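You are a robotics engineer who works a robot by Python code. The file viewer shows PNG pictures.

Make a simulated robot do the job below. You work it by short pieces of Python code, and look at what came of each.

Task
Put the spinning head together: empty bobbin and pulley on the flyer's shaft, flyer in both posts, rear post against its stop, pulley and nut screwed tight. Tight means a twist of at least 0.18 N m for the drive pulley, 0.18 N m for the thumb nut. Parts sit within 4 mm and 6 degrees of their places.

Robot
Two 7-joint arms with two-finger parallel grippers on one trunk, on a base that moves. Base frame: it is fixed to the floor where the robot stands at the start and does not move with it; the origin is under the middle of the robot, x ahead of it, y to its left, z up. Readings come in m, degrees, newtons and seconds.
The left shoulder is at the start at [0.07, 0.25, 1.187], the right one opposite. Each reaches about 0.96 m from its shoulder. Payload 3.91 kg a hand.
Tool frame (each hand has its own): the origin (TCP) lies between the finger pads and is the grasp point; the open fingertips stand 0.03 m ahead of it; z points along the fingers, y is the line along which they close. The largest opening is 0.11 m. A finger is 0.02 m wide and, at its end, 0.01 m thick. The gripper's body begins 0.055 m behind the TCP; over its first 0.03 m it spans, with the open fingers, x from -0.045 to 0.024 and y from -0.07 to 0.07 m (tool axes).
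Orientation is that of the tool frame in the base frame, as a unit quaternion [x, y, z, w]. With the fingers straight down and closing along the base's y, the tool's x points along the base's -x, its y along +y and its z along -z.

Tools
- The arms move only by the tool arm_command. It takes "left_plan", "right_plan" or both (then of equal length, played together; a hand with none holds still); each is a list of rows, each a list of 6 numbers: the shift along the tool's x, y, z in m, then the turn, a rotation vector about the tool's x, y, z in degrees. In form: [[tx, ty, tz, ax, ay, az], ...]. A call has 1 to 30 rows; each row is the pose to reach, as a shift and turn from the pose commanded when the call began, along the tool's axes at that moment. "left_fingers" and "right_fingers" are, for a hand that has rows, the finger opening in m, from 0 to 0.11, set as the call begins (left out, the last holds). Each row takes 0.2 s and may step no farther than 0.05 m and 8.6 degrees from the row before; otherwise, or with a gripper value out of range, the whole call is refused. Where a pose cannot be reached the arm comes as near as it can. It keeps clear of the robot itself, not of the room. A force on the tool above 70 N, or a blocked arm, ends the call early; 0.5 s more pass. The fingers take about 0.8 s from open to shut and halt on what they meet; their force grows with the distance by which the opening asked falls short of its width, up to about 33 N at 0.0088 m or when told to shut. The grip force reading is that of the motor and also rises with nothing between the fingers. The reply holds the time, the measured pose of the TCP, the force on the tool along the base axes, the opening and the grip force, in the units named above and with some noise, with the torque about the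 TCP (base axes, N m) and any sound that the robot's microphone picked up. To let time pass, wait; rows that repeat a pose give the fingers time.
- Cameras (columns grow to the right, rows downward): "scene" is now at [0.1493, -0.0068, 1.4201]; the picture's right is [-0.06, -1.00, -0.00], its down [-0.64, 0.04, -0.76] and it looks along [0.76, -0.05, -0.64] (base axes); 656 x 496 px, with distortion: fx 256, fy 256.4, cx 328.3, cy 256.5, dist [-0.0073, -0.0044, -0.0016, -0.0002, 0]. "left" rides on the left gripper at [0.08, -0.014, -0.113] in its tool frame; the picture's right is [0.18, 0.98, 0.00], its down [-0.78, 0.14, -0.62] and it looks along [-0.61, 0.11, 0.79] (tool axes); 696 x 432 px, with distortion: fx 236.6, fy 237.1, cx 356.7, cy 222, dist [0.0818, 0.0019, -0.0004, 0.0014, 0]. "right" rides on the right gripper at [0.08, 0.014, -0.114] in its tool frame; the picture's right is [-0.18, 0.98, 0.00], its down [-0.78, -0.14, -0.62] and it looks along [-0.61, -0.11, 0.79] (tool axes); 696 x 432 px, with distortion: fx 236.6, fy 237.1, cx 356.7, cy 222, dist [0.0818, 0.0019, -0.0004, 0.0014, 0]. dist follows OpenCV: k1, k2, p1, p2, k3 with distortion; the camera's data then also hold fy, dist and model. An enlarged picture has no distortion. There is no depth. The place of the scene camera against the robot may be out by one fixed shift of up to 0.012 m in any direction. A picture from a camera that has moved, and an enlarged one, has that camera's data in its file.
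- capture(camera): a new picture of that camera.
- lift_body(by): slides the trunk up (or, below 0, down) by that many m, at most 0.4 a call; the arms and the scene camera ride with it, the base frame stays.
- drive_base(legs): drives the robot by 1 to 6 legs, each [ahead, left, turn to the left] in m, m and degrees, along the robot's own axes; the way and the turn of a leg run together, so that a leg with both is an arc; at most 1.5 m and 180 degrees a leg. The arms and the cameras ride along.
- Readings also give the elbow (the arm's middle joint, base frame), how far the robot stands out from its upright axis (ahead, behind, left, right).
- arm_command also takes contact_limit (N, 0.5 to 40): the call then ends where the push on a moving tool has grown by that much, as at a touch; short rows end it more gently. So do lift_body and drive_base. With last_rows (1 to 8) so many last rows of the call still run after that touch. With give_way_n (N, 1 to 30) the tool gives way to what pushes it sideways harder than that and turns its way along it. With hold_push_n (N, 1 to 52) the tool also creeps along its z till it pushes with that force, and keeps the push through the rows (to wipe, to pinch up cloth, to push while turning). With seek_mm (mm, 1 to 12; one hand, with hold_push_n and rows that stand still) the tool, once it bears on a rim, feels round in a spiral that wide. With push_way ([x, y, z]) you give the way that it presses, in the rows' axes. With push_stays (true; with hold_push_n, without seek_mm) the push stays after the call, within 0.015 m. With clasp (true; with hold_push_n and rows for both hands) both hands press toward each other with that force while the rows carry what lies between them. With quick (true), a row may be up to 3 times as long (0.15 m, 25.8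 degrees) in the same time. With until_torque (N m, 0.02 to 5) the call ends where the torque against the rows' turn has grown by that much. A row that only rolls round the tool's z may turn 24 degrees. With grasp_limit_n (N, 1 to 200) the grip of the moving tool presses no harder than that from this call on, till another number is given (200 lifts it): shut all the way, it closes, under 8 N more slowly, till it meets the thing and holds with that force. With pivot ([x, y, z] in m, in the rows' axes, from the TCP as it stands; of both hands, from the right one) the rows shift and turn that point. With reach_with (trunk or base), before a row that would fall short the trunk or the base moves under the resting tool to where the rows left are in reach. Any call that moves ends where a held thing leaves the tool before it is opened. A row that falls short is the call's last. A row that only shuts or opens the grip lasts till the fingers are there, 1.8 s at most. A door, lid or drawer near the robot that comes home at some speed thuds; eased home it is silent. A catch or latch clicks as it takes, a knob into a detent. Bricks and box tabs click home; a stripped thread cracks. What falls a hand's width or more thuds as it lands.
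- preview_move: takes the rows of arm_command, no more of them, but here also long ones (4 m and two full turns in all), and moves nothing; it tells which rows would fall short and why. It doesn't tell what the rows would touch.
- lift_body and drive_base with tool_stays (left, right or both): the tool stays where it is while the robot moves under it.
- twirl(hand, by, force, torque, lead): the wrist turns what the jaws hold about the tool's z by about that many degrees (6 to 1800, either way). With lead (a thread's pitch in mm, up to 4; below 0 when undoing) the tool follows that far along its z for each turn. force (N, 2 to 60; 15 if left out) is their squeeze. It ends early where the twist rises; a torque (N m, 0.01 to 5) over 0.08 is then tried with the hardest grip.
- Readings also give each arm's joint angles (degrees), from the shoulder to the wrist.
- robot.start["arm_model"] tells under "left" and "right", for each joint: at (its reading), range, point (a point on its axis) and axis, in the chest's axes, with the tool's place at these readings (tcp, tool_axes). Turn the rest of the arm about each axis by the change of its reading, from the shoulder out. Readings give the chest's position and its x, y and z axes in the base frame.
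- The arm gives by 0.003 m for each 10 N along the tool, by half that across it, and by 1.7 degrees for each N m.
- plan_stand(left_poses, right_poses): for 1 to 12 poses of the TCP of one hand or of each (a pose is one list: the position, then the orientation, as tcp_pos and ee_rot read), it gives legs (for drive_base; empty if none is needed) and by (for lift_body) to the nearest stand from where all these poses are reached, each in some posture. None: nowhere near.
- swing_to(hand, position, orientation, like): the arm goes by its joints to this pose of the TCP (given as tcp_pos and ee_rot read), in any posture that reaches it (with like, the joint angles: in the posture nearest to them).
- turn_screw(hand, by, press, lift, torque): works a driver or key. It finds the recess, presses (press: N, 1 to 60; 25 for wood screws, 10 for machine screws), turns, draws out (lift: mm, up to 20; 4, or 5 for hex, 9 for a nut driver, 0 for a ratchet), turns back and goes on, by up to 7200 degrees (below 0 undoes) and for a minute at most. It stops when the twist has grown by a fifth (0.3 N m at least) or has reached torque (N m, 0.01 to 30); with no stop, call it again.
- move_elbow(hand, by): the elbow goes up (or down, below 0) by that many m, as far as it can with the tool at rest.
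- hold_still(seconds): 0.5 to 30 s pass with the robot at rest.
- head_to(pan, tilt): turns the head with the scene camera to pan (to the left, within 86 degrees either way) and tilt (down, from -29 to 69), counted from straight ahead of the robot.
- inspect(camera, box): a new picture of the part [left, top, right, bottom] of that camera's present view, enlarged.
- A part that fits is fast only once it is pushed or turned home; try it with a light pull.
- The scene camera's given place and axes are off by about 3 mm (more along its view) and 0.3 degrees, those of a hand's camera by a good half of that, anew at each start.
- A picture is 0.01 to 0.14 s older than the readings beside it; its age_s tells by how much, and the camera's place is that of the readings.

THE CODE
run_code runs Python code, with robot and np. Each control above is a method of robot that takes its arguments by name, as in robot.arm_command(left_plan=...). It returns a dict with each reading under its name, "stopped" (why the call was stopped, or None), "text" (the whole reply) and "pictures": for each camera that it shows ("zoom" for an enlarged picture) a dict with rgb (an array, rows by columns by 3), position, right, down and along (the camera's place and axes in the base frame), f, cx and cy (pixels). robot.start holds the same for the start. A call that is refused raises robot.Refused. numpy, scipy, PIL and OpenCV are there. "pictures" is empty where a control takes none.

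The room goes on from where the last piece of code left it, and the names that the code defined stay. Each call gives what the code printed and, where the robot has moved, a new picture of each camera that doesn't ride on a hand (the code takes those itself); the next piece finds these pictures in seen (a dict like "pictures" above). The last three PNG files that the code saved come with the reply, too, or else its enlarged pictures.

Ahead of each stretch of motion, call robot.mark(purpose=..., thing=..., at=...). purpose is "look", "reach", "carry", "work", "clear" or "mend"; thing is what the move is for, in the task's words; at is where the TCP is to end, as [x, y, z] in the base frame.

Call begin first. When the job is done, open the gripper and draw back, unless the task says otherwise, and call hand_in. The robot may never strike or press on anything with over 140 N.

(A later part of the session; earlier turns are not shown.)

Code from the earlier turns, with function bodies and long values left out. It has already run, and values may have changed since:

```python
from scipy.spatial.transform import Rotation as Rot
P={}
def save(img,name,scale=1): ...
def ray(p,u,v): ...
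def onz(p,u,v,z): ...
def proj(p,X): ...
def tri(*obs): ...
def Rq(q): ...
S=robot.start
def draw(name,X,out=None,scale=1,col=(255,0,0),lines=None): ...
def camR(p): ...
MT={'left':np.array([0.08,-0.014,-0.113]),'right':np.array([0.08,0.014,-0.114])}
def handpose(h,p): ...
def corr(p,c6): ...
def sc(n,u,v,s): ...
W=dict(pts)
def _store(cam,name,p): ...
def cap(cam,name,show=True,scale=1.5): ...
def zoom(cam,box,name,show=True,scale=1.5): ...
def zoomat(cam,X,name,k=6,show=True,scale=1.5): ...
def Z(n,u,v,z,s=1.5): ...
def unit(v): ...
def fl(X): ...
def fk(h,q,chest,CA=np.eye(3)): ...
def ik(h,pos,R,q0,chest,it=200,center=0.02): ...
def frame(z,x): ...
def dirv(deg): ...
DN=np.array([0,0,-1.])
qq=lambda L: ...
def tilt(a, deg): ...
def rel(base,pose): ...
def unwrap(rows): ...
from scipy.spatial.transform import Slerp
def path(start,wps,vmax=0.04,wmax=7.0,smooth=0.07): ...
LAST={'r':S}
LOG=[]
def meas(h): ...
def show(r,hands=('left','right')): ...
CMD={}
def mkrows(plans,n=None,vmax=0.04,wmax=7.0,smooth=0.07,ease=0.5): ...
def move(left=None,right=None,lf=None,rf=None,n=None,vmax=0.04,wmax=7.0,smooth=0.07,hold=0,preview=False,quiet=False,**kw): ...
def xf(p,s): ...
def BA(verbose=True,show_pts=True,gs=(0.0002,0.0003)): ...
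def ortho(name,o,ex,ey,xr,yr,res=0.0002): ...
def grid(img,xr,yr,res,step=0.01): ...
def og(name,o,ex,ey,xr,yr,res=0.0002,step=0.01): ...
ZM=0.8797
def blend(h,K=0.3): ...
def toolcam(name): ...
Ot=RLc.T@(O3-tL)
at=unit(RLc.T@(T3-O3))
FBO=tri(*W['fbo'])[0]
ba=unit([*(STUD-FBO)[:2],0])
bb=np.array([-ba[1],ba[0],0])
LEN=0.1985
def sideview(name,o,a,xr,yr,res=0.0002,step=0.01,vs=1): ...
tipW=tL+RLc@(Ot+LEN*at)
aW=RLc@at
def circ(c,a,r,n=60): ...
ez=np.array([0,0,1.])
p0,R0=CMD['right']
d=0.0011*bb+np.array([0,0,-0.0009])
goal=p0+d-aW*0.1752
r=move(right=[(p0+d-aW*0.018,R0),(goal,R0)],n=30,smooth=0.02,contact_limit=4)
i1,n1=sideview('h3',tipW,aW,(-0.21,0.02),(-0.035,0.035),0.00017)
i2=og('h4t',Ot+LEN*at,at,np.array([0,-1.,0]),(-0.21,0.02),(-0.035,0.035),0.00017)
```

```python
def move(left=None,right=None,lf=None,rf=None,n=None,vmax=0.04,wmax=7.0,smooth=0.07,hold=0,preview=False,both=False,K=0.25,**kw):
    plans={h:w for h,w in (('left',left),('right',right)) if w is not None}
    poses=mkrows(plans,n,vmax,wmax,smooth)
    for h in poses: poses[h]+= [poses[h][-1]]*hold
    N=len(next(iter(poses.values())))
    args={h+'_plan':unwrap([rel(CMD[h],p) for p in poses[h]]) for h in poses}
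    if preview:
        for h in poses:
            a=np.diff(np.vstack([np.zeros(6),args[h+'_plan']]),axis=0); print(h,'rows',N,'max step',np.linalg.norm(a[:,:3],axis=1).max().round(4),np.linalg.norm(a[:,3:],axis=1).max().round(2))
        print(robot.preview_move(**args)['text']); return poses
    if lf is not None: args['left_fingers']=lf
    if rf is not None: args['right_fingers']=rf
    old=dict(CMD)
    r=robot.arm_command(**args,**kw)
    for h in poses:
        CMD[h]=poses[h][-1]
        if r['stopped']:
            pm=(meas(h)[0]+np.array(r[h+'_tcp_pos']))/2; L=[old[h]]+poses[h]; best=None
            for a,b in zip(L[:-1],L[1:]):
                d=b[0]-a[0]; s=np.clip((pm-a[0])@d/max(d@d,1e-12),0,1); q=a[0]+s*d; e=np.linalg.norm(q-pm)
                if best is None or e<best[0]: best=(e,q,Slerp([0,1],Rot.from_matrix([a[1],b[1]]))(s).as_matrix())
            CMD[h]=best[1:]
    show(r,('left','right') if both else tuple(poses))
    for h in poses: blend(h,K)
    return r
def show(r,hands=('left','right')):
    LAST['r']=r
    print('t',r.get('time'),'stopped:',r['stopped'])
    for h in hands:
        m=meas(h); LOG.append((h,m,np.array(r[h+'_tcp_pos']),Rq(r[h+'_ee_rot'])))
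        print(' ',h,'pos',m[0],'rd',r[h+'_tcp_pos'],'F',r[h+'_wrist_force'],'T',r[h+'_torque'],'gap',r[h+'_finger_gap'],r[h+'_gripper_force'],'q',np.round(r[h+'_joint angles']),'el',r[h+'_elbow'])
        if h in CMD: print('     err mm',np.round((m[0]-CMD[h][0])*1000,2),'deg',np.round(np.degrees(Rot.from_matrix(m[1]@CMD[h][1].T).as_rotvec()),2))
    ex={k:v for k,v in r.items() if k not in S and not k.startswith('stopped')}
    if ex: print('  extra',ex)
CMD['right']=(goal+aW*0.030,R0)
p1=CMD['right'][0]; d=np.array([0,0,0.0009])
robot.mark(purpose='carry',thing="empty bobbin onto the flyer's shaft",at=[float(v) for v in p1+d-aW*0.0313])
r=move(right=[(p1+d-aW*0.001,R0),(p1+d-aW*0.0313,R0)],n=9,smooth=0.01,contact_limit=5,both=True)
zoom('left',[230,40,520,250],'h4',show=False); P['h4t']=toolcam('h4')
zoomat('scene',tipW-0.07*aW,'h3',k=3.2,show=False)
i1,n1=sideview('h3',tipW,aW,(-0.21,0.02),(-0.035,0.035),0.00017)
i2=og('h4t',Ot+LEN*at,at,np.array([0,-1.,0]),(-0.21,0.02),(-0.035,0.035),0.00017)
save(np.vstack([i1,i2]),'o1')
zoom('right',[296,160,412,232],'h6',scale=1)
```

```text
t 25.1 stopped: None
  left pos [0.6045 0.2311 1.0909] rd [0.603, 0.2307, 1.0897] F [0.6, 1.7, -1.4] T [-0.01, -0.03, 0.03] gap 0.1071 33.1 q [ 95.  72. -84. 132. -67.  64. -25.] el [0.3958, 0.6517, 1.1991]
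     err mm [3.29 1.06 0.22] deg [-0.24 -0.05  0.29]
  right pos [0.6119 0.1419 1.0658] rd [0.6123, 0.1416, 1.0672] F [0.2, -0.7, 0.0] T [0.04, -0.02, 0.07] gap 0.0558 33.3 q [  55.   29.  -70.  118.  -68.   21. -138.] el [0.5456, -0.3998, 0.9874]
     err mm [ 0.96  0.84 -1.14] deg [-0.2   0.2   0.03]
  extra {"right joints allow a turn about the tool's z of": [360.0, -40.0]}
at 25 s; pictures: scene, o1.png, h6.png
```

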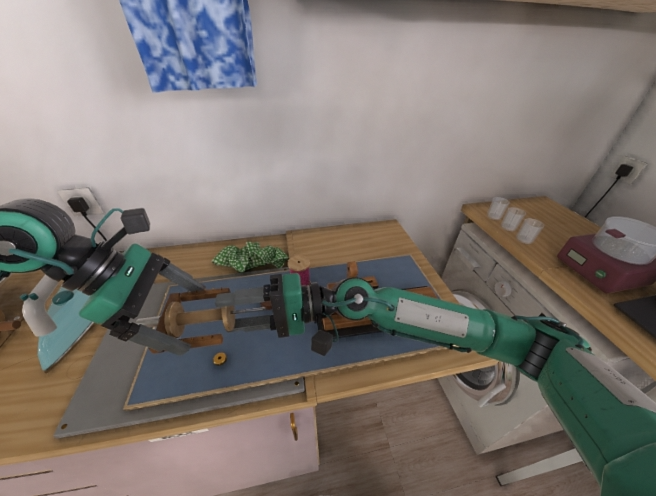

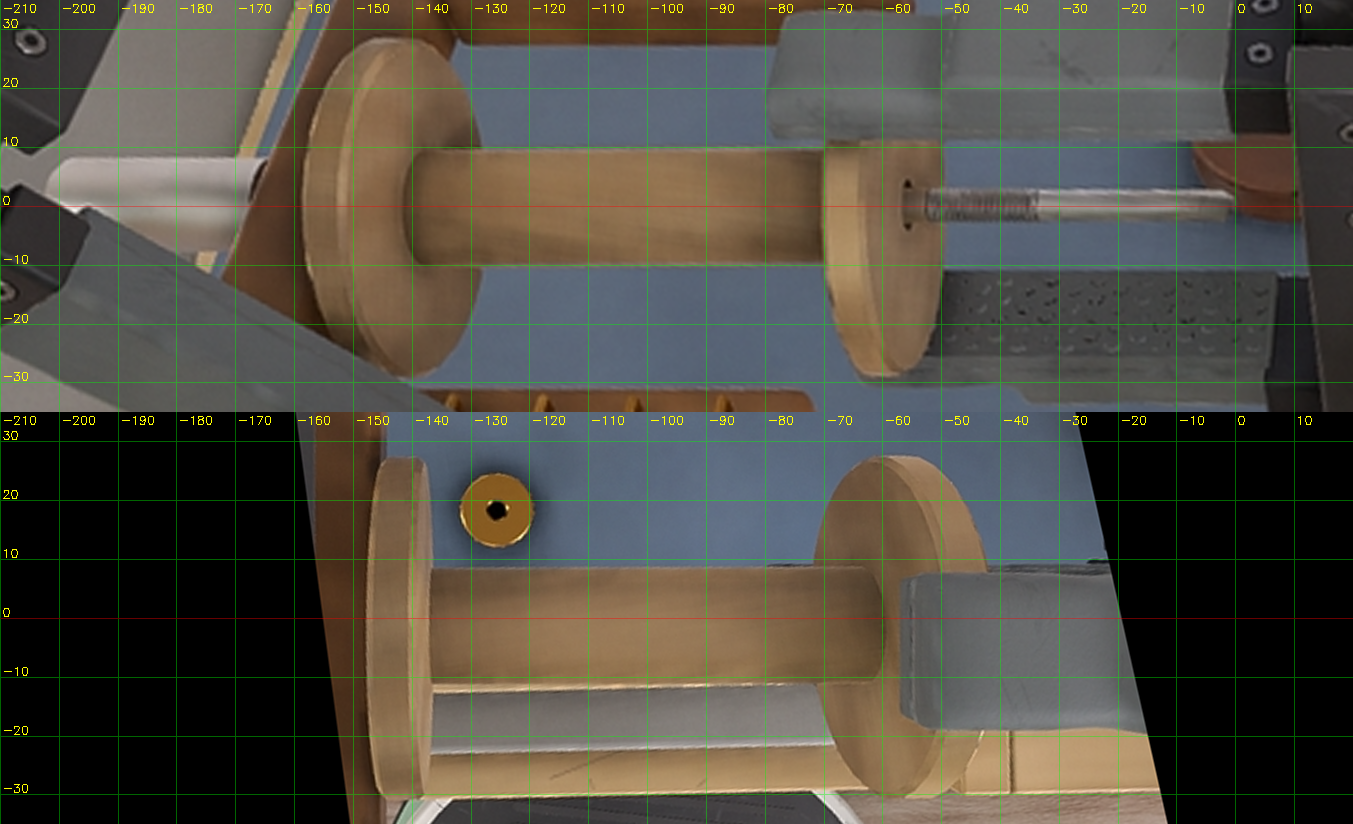

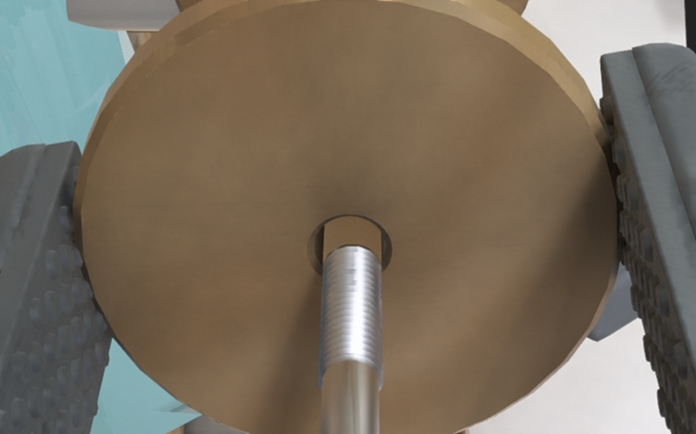

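```python
AL=(CMD['right'][0].copy(),CMD['right'][1].copy())
def boxpts(lo,hi,st=0.008):
    g=[np.linspace(a,b,max(2,int((b-a)/st)+1)) for a,b in zip(lo,hi)]; G=np.stack(np.meshgrid(*g),-1).reshape(-1,3)
    return G[(np.isclose(G,lo)|np.isclose(G,hi)).any(1)]
def cylpts(c0,c1,r,st=0.006):
    c0=np.array(c0,float);c1=np.array(c1,float); a=unit(c1-c0); n=max(2,int(np.linalg.norm(c1-c0)/st)+1); m=max(8,int(6.3*r/st))
    return np.vstack([circ(c0+(c1-c0)*t,a,r,m) for t in np.linspace(0,1,n)]+[circ(c,a,rr,m) for c in(c0,c1) for rr in np.arange(0,r,st)])
def handpts(h,gap):
    y=MT[h][1]; g=gap/2
    return np.vstack([boxpts([-.01,g,0.005],[.01,g+.01,.03],.005),boxpts([-.01,-g-.01,0.005],[.01,-g,.03],.005),boxpts([-.011,g,-.055],[.011,g+.016,.005]),boxpts([-.011,-g-.016,-.055],[.011,-g,.005]),
      boxpts([-.024,-.066,-.11],[.024,.066,-.055]),boxpts([-.047,-.02,-.11],[-.024,.02,-.065]),boxpts([.06,y-.02,-.15],[.105,y+.02,-.098]),cylpts([0,0,-.11],[0,0,-.235],.048,.012)])
from scipy.spatial import cKDTree
FULL=tri(*W['fullbob'])[0]; PUL=tri(*W['pulley'])[0]; RBF=tri(*W['rbf'])[0]; NUT=tri(*W['nut'])[0]
pa=unit([*((tri(*W['footFR'])[0]+tri(*W['footNR'])[0])/2-RBF)[:2],0]); pb=np.array([-pa[1],pa[0],0])
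OBS={'full':cylpts(FULL,FULL-[0,0,.09],.029),'front':np.vstack([cylpts(FBO,FBO+.034*ba,.023),cylpts(FBO+.017*ba,FBO+.017*ba-[0,0,.07],.025)]),'rear':np.vstack([cylpts(RBF,RBF+.02*pa,.018),cylpts(RBF+.01*pa,RBF+.01*pa-[0,0,.07],.016)])}
ut=np.cross(at,[0,1,0]); FR=np.stack([at,[0,1,0],ut],1)
flyT=np.vstack([cylpts(Ot,Ot+.035*at,.008),cylpts(Ot+.05*at,Ot+LEN*at,.003),cylpts(Ot+.053*at,Ot+.143*at,.029),Ot+boxpts([.035,-.053,-.008],[.135,.053,.008])@FR.T])
def tw(pose,X): return pose[0]+X@pose[1].T
def clear(pp,h,pts,other=None):
    o='left' if h=='right' else 'right'; out={}
    for i,ps in enumerate(pp[h]):
        X=tw(ps,pts); D={k:cKDTree(v).query(X)[0].min() for k,v in OBS.items()}; D['mat']=X[:,2].min()-ZM
        if other is not None: D['other']=cKDTree(tw(pp[o][i] if o in pp else CMD[o],other)).query(X)[0].min()
        for k,v in D.items(): out.setdefault(k,[]).append(int(v*1000))
    for k,v in out.items(): print(' ',k,v)
ZM=0.881
RP=frame(DN,dirv(125)); gP=np.r_[PUL[:2],ZM+0.03+0.0025]
def sl(Ra,Rb,t): return Slerp([0,1],Rot.from_matrix([Ra,Rb]))(t).as_matrix()
Rw=[(AL[0]+aW*0.085,AL[1]),(np.array([0.70,0.06,1.08]),sl(AL[1],RP,0.45)),(gP+[-0.01,0,0.10],sl(AL[1],RP,0.95)),(gP+[0,0,0.04],RP)]
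pp=move(right=Rw,wmax=7.5,vmax=0.03,smooth=0.05,preview=True)
pp['right'].append((gP,RP))
clear(pp,'right',handpts('right',0.07),np.vstack([handpts('left',0.107),flyT]))
```

```text
right rows 20 max step 0.028 7.17
every row is in reach
  full [163, 163, 164, 165, 164, 163, 156, 146, 137, 128, 118, 108, 98, 90, 82, 75, 70, 67, 63, 52, 21]
  front [57, 53, 51, 50, 49, 47, 48, 51, 56, 60, 61, 62, 63, 68, 76, 85, 93, 94, 91, 90, 86]
  rear [160, 160, 162, 164, 165, 167, 168, 167, 167, 167, 167, 168, 170, 172, 177, 181, 184, 181, 173, 170, 159]
  mat [118, 118, 120, 123, 129, 137, 139, 140, 141, 140, 135, 129, 122, 116, 110, 104, 95, 79, 55, 42, 2]
  other [5, 28, 31, 32, 35, 42, 51, 59, 68, 76, 80, 86, 83, 69, 62, 58, 46, 42, 49, 52, 57]
at 25 s; pictures: scene
```

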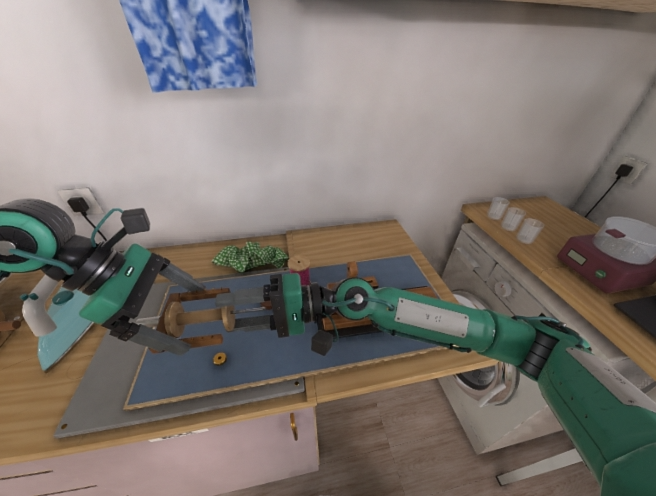

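```python
def grip(h,w,**kw):
    r=robot.arm_command(**{h+'_plan':[[0]*6],h+'_fingers':w},**kw); show(r,(h,)); return r
robot.mark(purpose='clear',thing='empty bobbin',at=[float(v) for v in AL[0]])
grip('right',0.072)
robot.mark(purpose='reach',thing='drive pulley',at=[float(v) for v in gP])
r=move(right=Rw,wmax=7.5,vmax=0.03,smooth=0.05,both=True)
cap('right','i1',scale=1.5)
zoomat('right',PUL,'i2',k=3.5,scale=2)
zoomat('scene',PUL+[0,0,0.02],'i3',k=5,scale=1.5)
```

```text
t 25.6 stopped: None
  right pos [0.6122 0.1421 1.0658] rd [0.6126, 0.1419, 1.0671] F [-0.2, -0.7, -0.1] T [-0.01, 0.0, 0.02] gap 0.0721 0.0 q [  54.   29.  -70.  118.  -68.   21. -138.] el [0.5456, -0.3998, 0.9874]
     err mm [ 0.99  0.9  -1.07] deg [-0.2   0.25  0.05]
  extra {'left_mean force': [0.19, 0.13, -1.47], 'right_mean force': [-0.13, -0.56, 0.41], "right joints allow a turn about the tool's z of": [360.0, -40.0]}
t 30.1 stopped: None
  left pos [0.6044 0.2307 1.0909] rd [0.6028, 0.2303, 1.0897] F [0.2, -0.7, -1.5] T [0.02, -0.01, -0.01] gap 0.1071 33.0 q [ 96.  72. -85. 133. -67.  64. -25.] el [0.3942, 0.6511, 1.2009]
     err mm [3.18 0.67 0.22] deg [-0.24 -0.04  0.22]
  right pos [0.7875 0.1349 0.9541] rd [0.787, 0.1361, 0.954] F [0.3, -0.4, -0.6] T [0.01, 0.02, -0.01] gap 0.0721 0.0 q [  96.   -0. -105.   73.  -79.   77.  -54.] el [0.6468, -0.202, 1.2245]
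     err mm [-1.58 -0.23  0.57] deg [0.07 0.41 0.05]
  extra {"right joints allow a turn about the tool's z of": [230.0, -110.0]}
at 30 s; pictures: scene, i1.png, i2.png, i3.png
```

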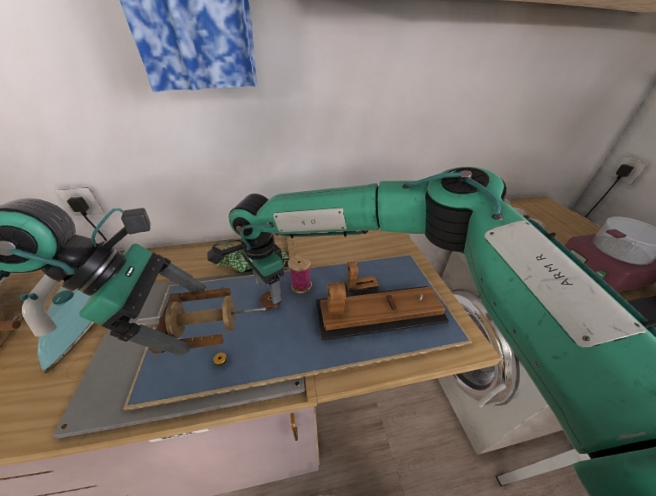

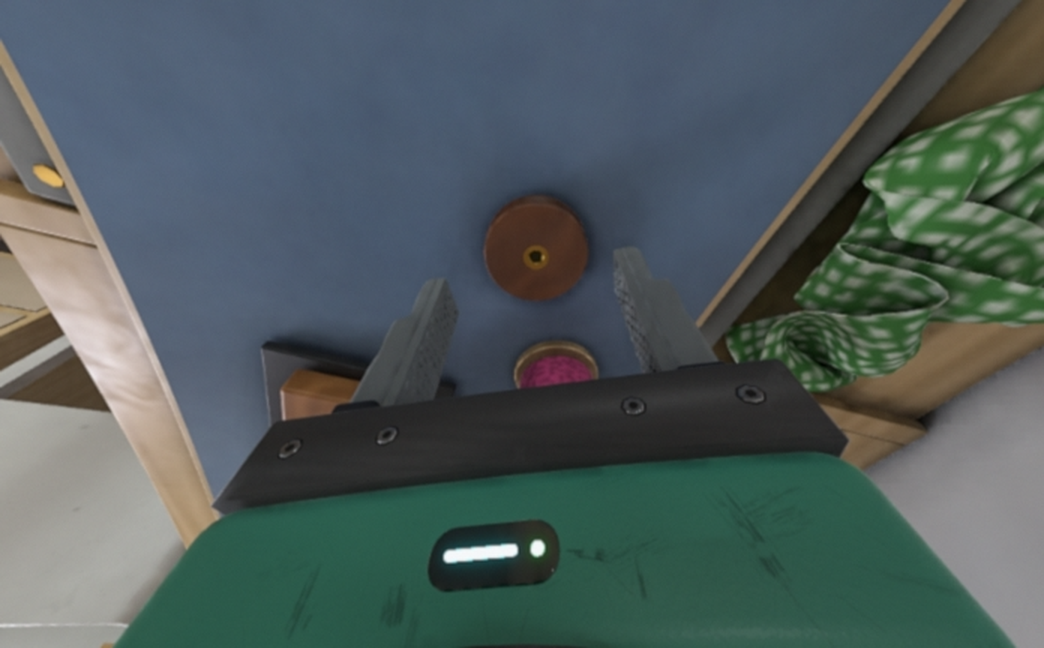

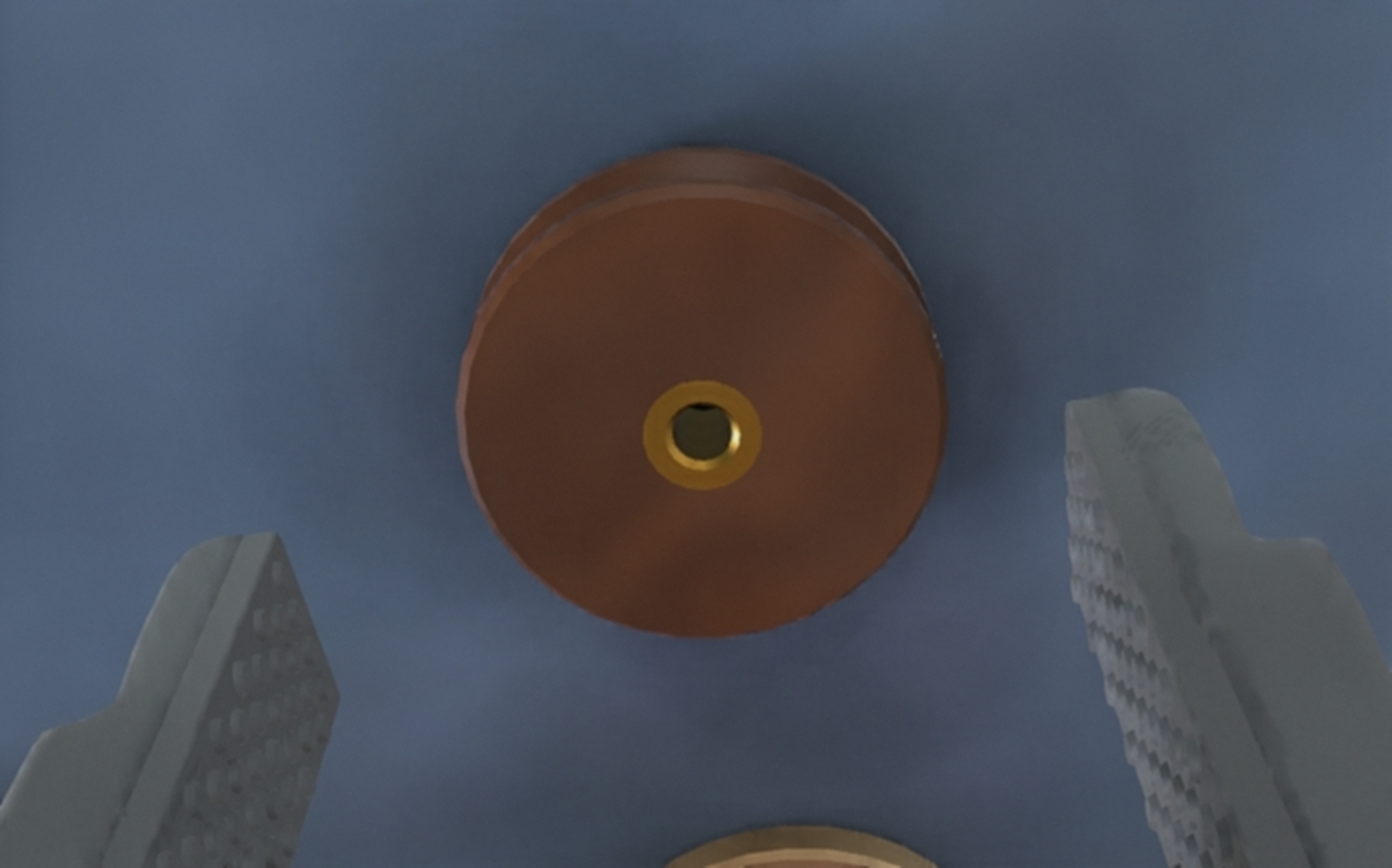

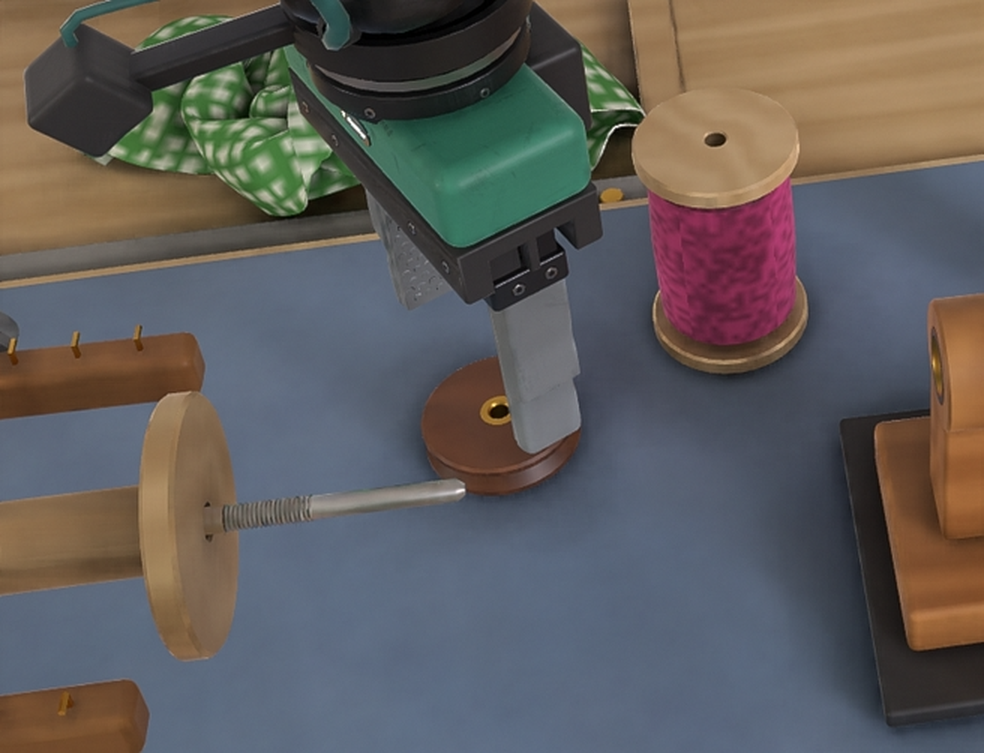

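```python
W['pulley']+=[sc('i2',702.5,435,2),sc('i3',498.5,410,1.5),sc('g1',431,200,2),sc('h1',430,198,2)]
W['nut']+=[sc('g1',647,407.5,2),sc('h1',646.5,406.5,2),sc('e4',708,485,1.5)]
W['brass']+=[sc('g1',775,207,2),sc('g2',220,267,2),sc('i1',48,176,1.5)]
W['fullbob']+=[sc('i3',715.5,139,1.5)]
for k,o in [('bobtop',sc('e2',672,534,2)),('bobtop',sc('e3',505,318,1.5)),('matFR',sc('e2',423,568,2)),('matFR',sc('e3',611,434,1.5))]: W[k].append(o)
BA(gs=(0.0007,0.002))
P['i2t']=toolcam('i2'); PUL=tri(*W['pulley'])[0]
dz=CMD['right'][0][2]-PUL[2]; print(dz,Z('i2t',702.5,435,dz,2),Z('i2t',457,410,dz+.001,2),Z('i2t',948,410,dz+.001,2), CMD['right'][1].T@(PUL-CMD['right'][0]))
```

```text
rms 0.43457230704524796 2.0757471214081886
scene [ 7.6102  2.9961 10.9149] [0.1036 0.1899 0.0041] [0.9879 0.8864 0.7882] [0.0945 0.0973 0.0846]
left [ 0.6086 -1.0129 -0.4496] [-0.0626  0.0062 -0.1681] [0.2006 0.3665 0.5554] [0.0866 0.0717 0.0653]
right [ 1.7437 -2.7096  3.2542] [ 0.0268  0.0377 -0.1371] [0.2105 0.3677 0.5352] [0.1005 0.0772 0.0666]
[ 0.0238  0.0457  0.0251 -0.064   0.0097  0.0556  0.0295] stand [-0.0001 -0.0016  0.0001] [0.0007 0.001  0.0014]
nut (array([0.6293, 0.2264, 0.8916]), [0.0003, 0.001, 0.0004, 0.0013, 0.0008, 0.0005, 0.0008]) [0.0004 0.0004 0.0008]
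pulley (array([0.7889, 0.1348, 0.8946]), [0.0006, 0.0014, 0.0007, 0.0016, 0.0014, 0.0009, 0.0008, 0.001, 0.0005, 0.0003]) [0.0005 0.0004 0.0007]
tip (array([0.7976, 0.3384, 0.8868]), [0.0005, 0.0003, 0.0006]) [0.0008 0.0006 0.0012]
studtop (array([ 0.7428, -0.2467,  0.9325]), [0.0007, 0.0012, 0.0009, 0.0019, 0.0012]) [0.0006 0.0006 0.0009]
orifice (array([0.5995, 0.3051, 0.8927]), [0.0001, 0.0003, 0.0003]) [0.0006 0.0007 0.0012]
matL (array([0.5471, 0.3825, 0.882 ]), [0.0001, 0.0001]) [0.0011 0.0015 0.0022]
matR (array([ 0.6404, -0.3365,  0.8811]), [0.0005, 0.0017, 0.0005, 0.0017, 0.0009]) [0.0007 0.0007 0.0011]
tabR (array([ 0.594 , -0.3909,  0.8739]), [0.0001, 0.0001, 0.0]) [0.0009 0.001  0.0014]
brass (array([0.5734, 0.0614, 0.8735]), [0.0004, 0.0012, 0.0002, 0.0006, 0.001, 0.0004]) [0.0004 0.0005 0.0007]
matFL (array([0.8629, 0.4247, 0.8816]), [0.0001, 0.0001]) [0.0021 0.0019 0.0017]
matFR (array([ 0.9562, -0.2964,  0.8801]), [0.0007, 0.0005, 0.0009, 0.0006, 0.0012, 0.0006]) [0.0011 0.0008 0.0013]
bobtop (array([ 0.9081, -0.2276,  0.9713]), [0.0006, 0.001, 0.0016, 0.0011, 0.0004, 0.0008]) [0.0008 0.0005 0.001 ]
fullbob (array([0.8417, 0.0554, 0.9707]), [0.0008, 0.0007, 0.0004]) [0.001  0.0006 0.001 ]
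fbo (array([ 0.7209, -0.0139,  0.9816]), [0.0002, 0.0009, 0.0003, 0.0008]) [0.0006 0.0004 0.0009]
rbf (array([ 0.8257, -0.0747,  0.9512]), [0.0005, 0.0003, 0.0007]) [0.0009 0.0005 0.0011]
footFR (array([ 0.8594, -0.157 ,  0.8889]), [0.0004, 0.0017, 0.001, 0.0011, 0.0009]) [0.0006 0.0005 0.0009]
footNR (array([ 0.819 , -0.1617,  0.8901]), [0.0004, 0.0007, 0.0009, 0.0007]) [0.0007 0.0005 0.001 ]
slotFR (array([ 0.8422, -0.1492,  0.8892]), [0.0007, 0.0014, 0.001, 0.001, 0.0008]) [0.0006 0.0005 0.0009]
slotNR (array([ 0.8348, -0.1503,  0.889 ]), [0.0005, 0.0019, 0.0011, 0.001, 0.001]) [0.0006 0.0005 0.0009]
stopNR (array([ 0.7158, -0.1793,  0.9191]), [0.0007, 0.0013, 0.0012, 0.0004]) [0.0006 0.0005 0.0009]
stopFR (array([ 0.7587, -0.1752,  0.9197]), [0.0011, 0.0011, 0.0014]) [0.0006 0.0005 0.001 ]
studbase (array([ 0.7428, -0.2461,  0.9138]), [0.0011, 0.0014, 0.0008]) [0.0007 0.0006 0.001 ]
hookL1 (array([0.7152, 0.3752, 0.8993]), [0.0007, 0.0005, 0.001]) [0.0006 0.0007 0.0013]
hookL5 (array([0.6601, 0.3666, 0.8995]), [0.0008, 0.0008, 0.0009]) [0.0005 0.0006 0.0011]
hookR1 (array([0.7307, 0.277 , 0.8977]), [0.0005, 0.0007, 0.0008]) [0.0005 0.0005 0.0009]
hookR5 (array([0.6754, 0.2683, 0.8987]), [0.0006, 0.0006, 0.0008]) [0.0005 0.0004 0.0009]
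0.058994598429393585 [-0.0015  0.002   0.059 ] [ 0.0056 -0.0239  0.06  ] [-0.0038  0.0287  0.06  ] [-0.0006 -0.      0.059 ]
at 30 s; pictures: none, as the robot has not moved
```

```python
p0,R0=CMD['right']
g=p0+R0@[-0.0013,0.0019,0.0417]
robot.mark(purpose='reach',thing='drive pulley',at=[float(v) for v in g])
r=move(right=[(g+[0,0,0.02],RP),(g,RP)],n=9,contact_limit=3)
zoom('right',[270,125,440,231],'j1',show=False); P['j1t']=toolcam('j1')
save(og('j1t',np.array([0,0,0.0173]),np.array([0,1.,0]),np.array([1.,0,0]),(-0.045,0.045),(-0.032,0.038),0.00008,0.005),'o1')
zoomat('scene',PUL+[0,0,0.02],'j3',k=6,scale=1.5)
```

```text
t 32.3 stopped: None
  right pos [0.7918 0.1347 0.9109] rd [0.792, 0.1341, 0.9115] F [-0.2, -0.3, 0.5] T [0.0, -0.05, 0.02] gap 0.0721 0.1 q [  93.   -1. -107.   71.  -82.   74.  -55.] el [0.6509, -0.1967, 1.1989]
     err mm [ 0.97 -0.55 -1.  ] deg [0.07 0.3  0.08]
  extra {"right joints allow a turn about the tool's z of": [230.0, -110.0]}
at 32 s; pictures: scene, o1.png, j3.png
```

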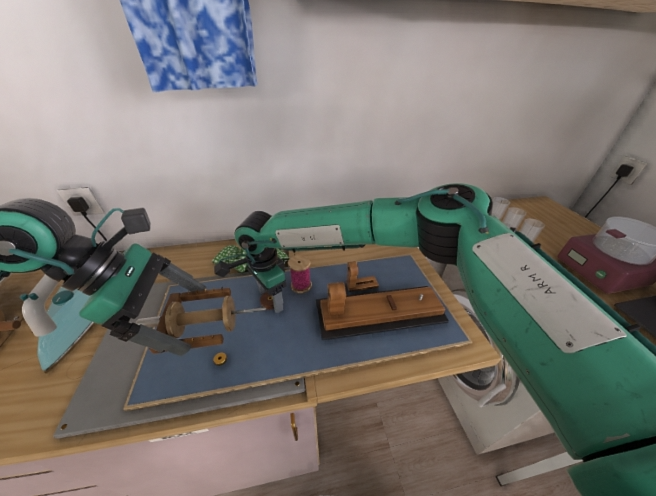

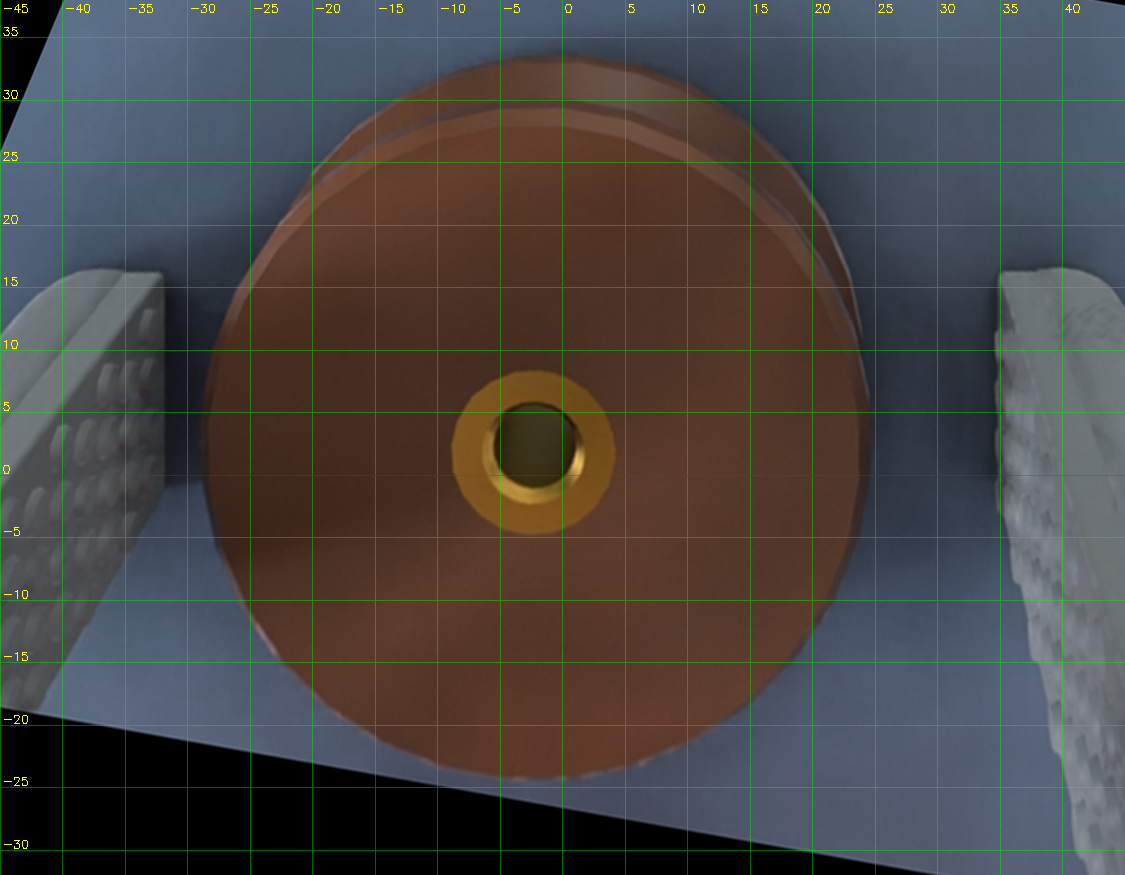

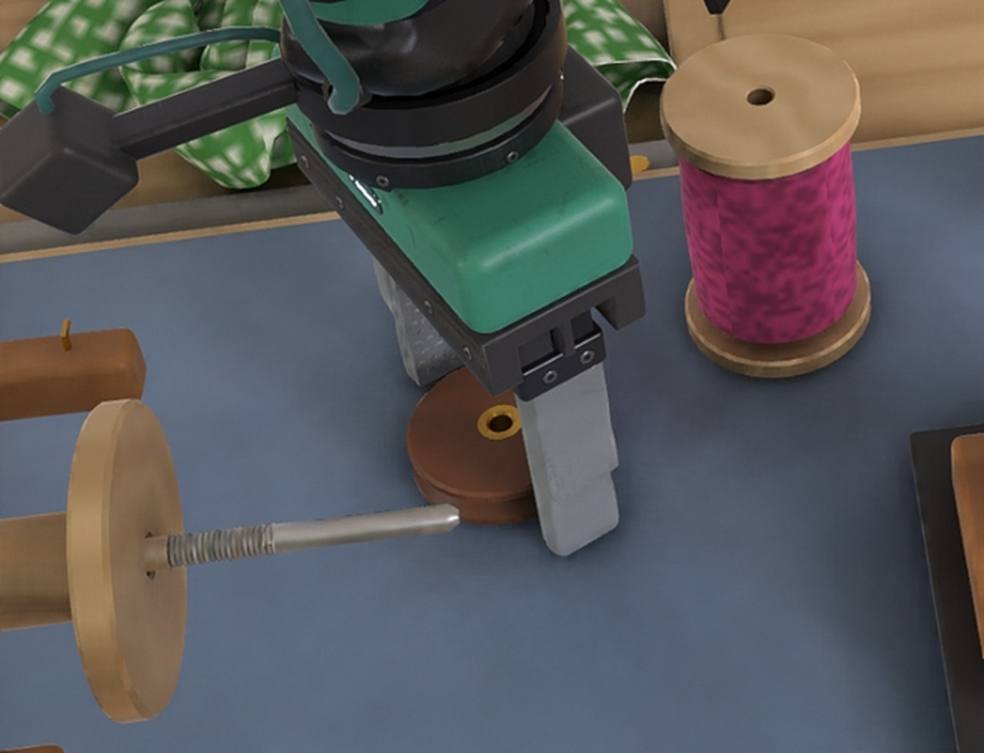

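```python
p0,R0=CMD['right']
g=p0+R0@[0.0017,-0.0022,0.0]
r=move(right=[(g,R0)],n=1,hold=1)
zoom('right',[270,125,440,231],'j1',show=False); P['j1t']=toolcam('j1')
a=og('j1t',np.array([0,0,0.0173]),np.array([0,1.,0]),np.array([1.,0,0]),(-0.04,0.04),(-0.032,0.038),0.00012,0.005)
grip('right',0.0)
zoom('right',[270,125,440,231],'j2',show=False); P['j2t']=toolcam('j2')
b=og('j2t',np.array([0,0,0.0173]),np.array([0,1.,0]),np.array([1.,0,0]),(-0.04,0.04),(-0.032,0.038),0.00012,0.005)
save(np.hstack([a,b]),'o1')
```

```text
t 32.8 stopped: None
  right pos [0.7908 0.1343 0.9116] rd [0.7887, 0.1348, 0.9119] F [0.2, -0.5, 0.2] T [0.01, -0.03, 0.0] gap 0.0723 1.2 q [  93.   -1. -107.   72.  -82.   74.  -54.] el [0.6484, -0.199, 1.2001]
     err mm [ 2.43 -0.86 -0.11] deg [-0.05  0.27  0.06]
  extra {"right joints allow a turn about the tool's z of": [230.0, -110.0]}
t 33.8 stopped: None
  right pos [0.7904 0.1346 0.9115] rd [0.7885, 0.1351, 0.9121] F [-0.3, -0.1, -0.3] T [-0.01, 0.0, -0.03] gap 0.0526 33.5 q [  93.   -1. -107.   72.  -82.   74.  -54.] el [0.6515, -0.1985, 1.2011]
     err mm [ 1.67 -0.43 -0.3 ] deg [-0.2  -0.16 -0.01]
  extra {'left_mean force': [-0.17, 0.21, -1.51], 'right_mean force': [0.14, -0.19, 0.67], "right joints allow a turn about the tool's z of": [230.0, -110.0]}
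at 34 s; pictures: scene, o1.png
```

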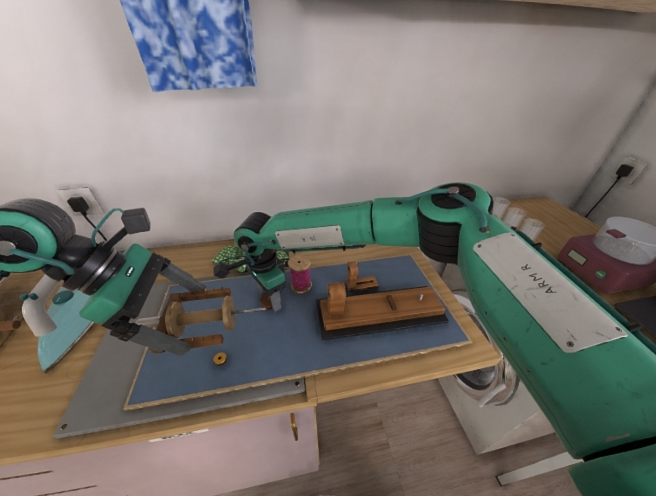

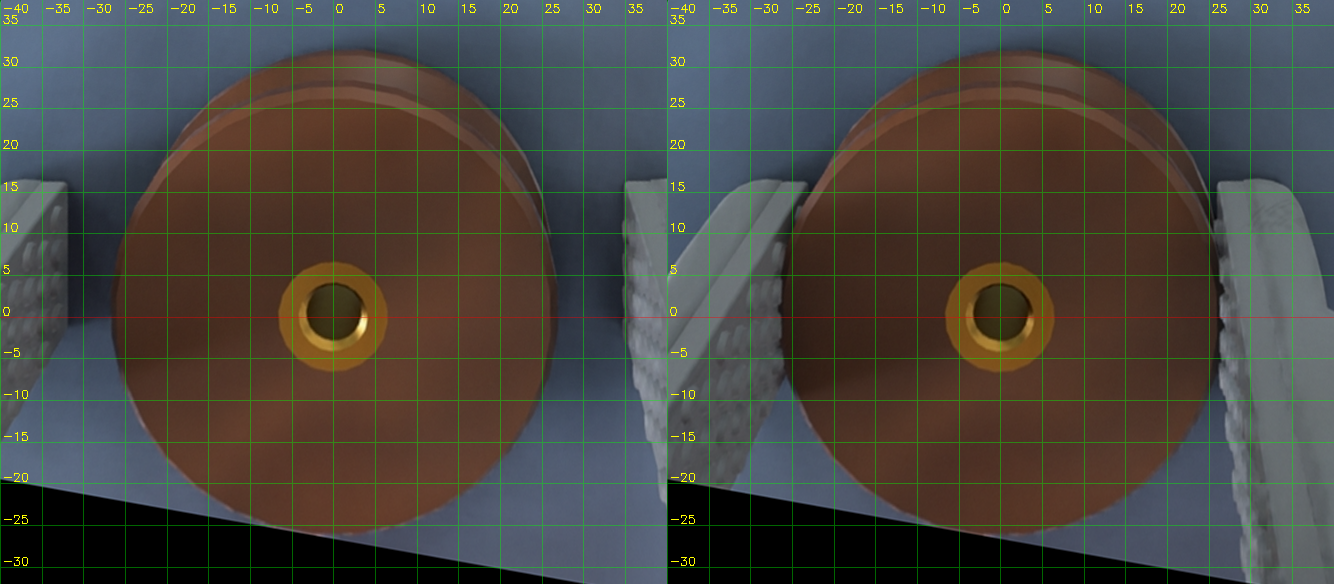

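```python
p0,R0=CMD['right']
goal=AL[0]+aW*0.096
Rw=[(p0+[0,0,0.05],R0),(p0+[-0.01,-0.003,0.10],sl(AL[1],R0,0.95)),(np.array([0.70,0.055,1.08]),sl(AL[1],R0,0.45)),(goal,AL[1])]
pp=move(right=Rw,wmax=7.5,vmax=0.03,smooth=0.05,preview=True)
clear(pp,'right',np.vstack([handpts('right',0.053),cylpts([0,0,.017],[0,0,.031],.027)]),np.vstack([handpts('left',0.107),flyT]))
```

```text
right rows 18 max step 0.0293 7.36
every row is in reach
  full [29, 40, 41, 44, 49, 56, 65, 76, 89, 102, 115, 126, 137, 148, 160, 167, 169, 170]
  front [85, 89, 92, 92, 85, 75, 67, 62, 61, 62, 61, 57, 52, 48, 47, 48, 50, 50]
  rear [161, 169, 177, 181, 180, 175, 170, 167, 166, 165, 165, 165, 165, 166, 165, 163, 161, 160]
  mat [14, 43, 70, 91, 103, 110, 117, 124, 132, 140, 146, 148, 147, 146, 137, 129, 122, 118]
  other [54, 50, 45, 44, 56, 62, 68, 80, 75, 72, 62, 50, 39, 28, 21, 22, 24, 24]
at 34 s; pictures: scene
```

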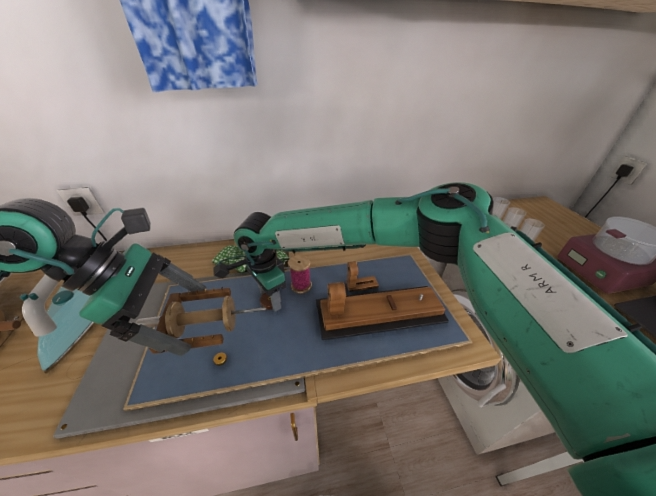

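```python
robot.mark(purpose='carry',thing="drive pulley to the flyer's shaft",at=[float(v) for v in goal])
r=move(right=Rw,wmax=7.5,vmax=0.03,smooth=0.05,both=True)
def pulview():
    zoomat('scene',tipW-0.005*aW,'k1',k=5,show=False)
    i1,n1=sideview('k1',tipW,aW,(-0.07,0.065),(-0.035,0.035),0.0001,0.005); save(i1,'o1')
    zoom('right',[260,60,460,240],'k2',show=False); P['k2t']=toolcam('k2')
    draw('k2t',[[0,0,0.0173]],scale=2,lines=[[[0,0,0.0173],[0,0,0.25]]])
    zoom('right',[296,115,412,187],'k3',show=False); P['k3t']=toolcam('k3')
    draw('k3t',[[0,0,0.1],[0,0,0.11],[0,0.001,0.1],[0,-0.001,0.1]],scale=2,lines=[[[0,0,0.0173],[0,0,0.25]]])
pulview()
```

```text
t 37.8 stopped: None
  left pos [0.6036 0.2309 1.0918] rd [0.6033, 0.2299, 1.0898] F [0.4, -0.6, -1.1] T [0.04, -0.01, 0.0] gap 0.1071 33.0 q [ 96.  72. -85. 132. -67.  64. -25.] el [0.3954, 0.6499, 1.2012]
     err mm [2.38 0.82 1.12] deg [-0.23 -0.05  0.13]
  right pos [0.62   0.0474 1.0658] rd [0.6184, 0.0476, 1.0664] F [-1.2, -1.0, -0.6] T [0.0, -0.01, 0.02] gap 0.0526 33.0 q [  47.   41.  -60.  122.  -54.   30. -151.] el [0.4837, -0.4705, 0.9783]
     err mm [-0.66  1.7  -0.48] deg [-0.16 -0.04  0.02]
  extra {"right joints allow a turn about the tool's z of": [360.0, -30.0]}
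at 38 s; pictures: scene, o1.png, k2t_d.png, k3t_d.png
```

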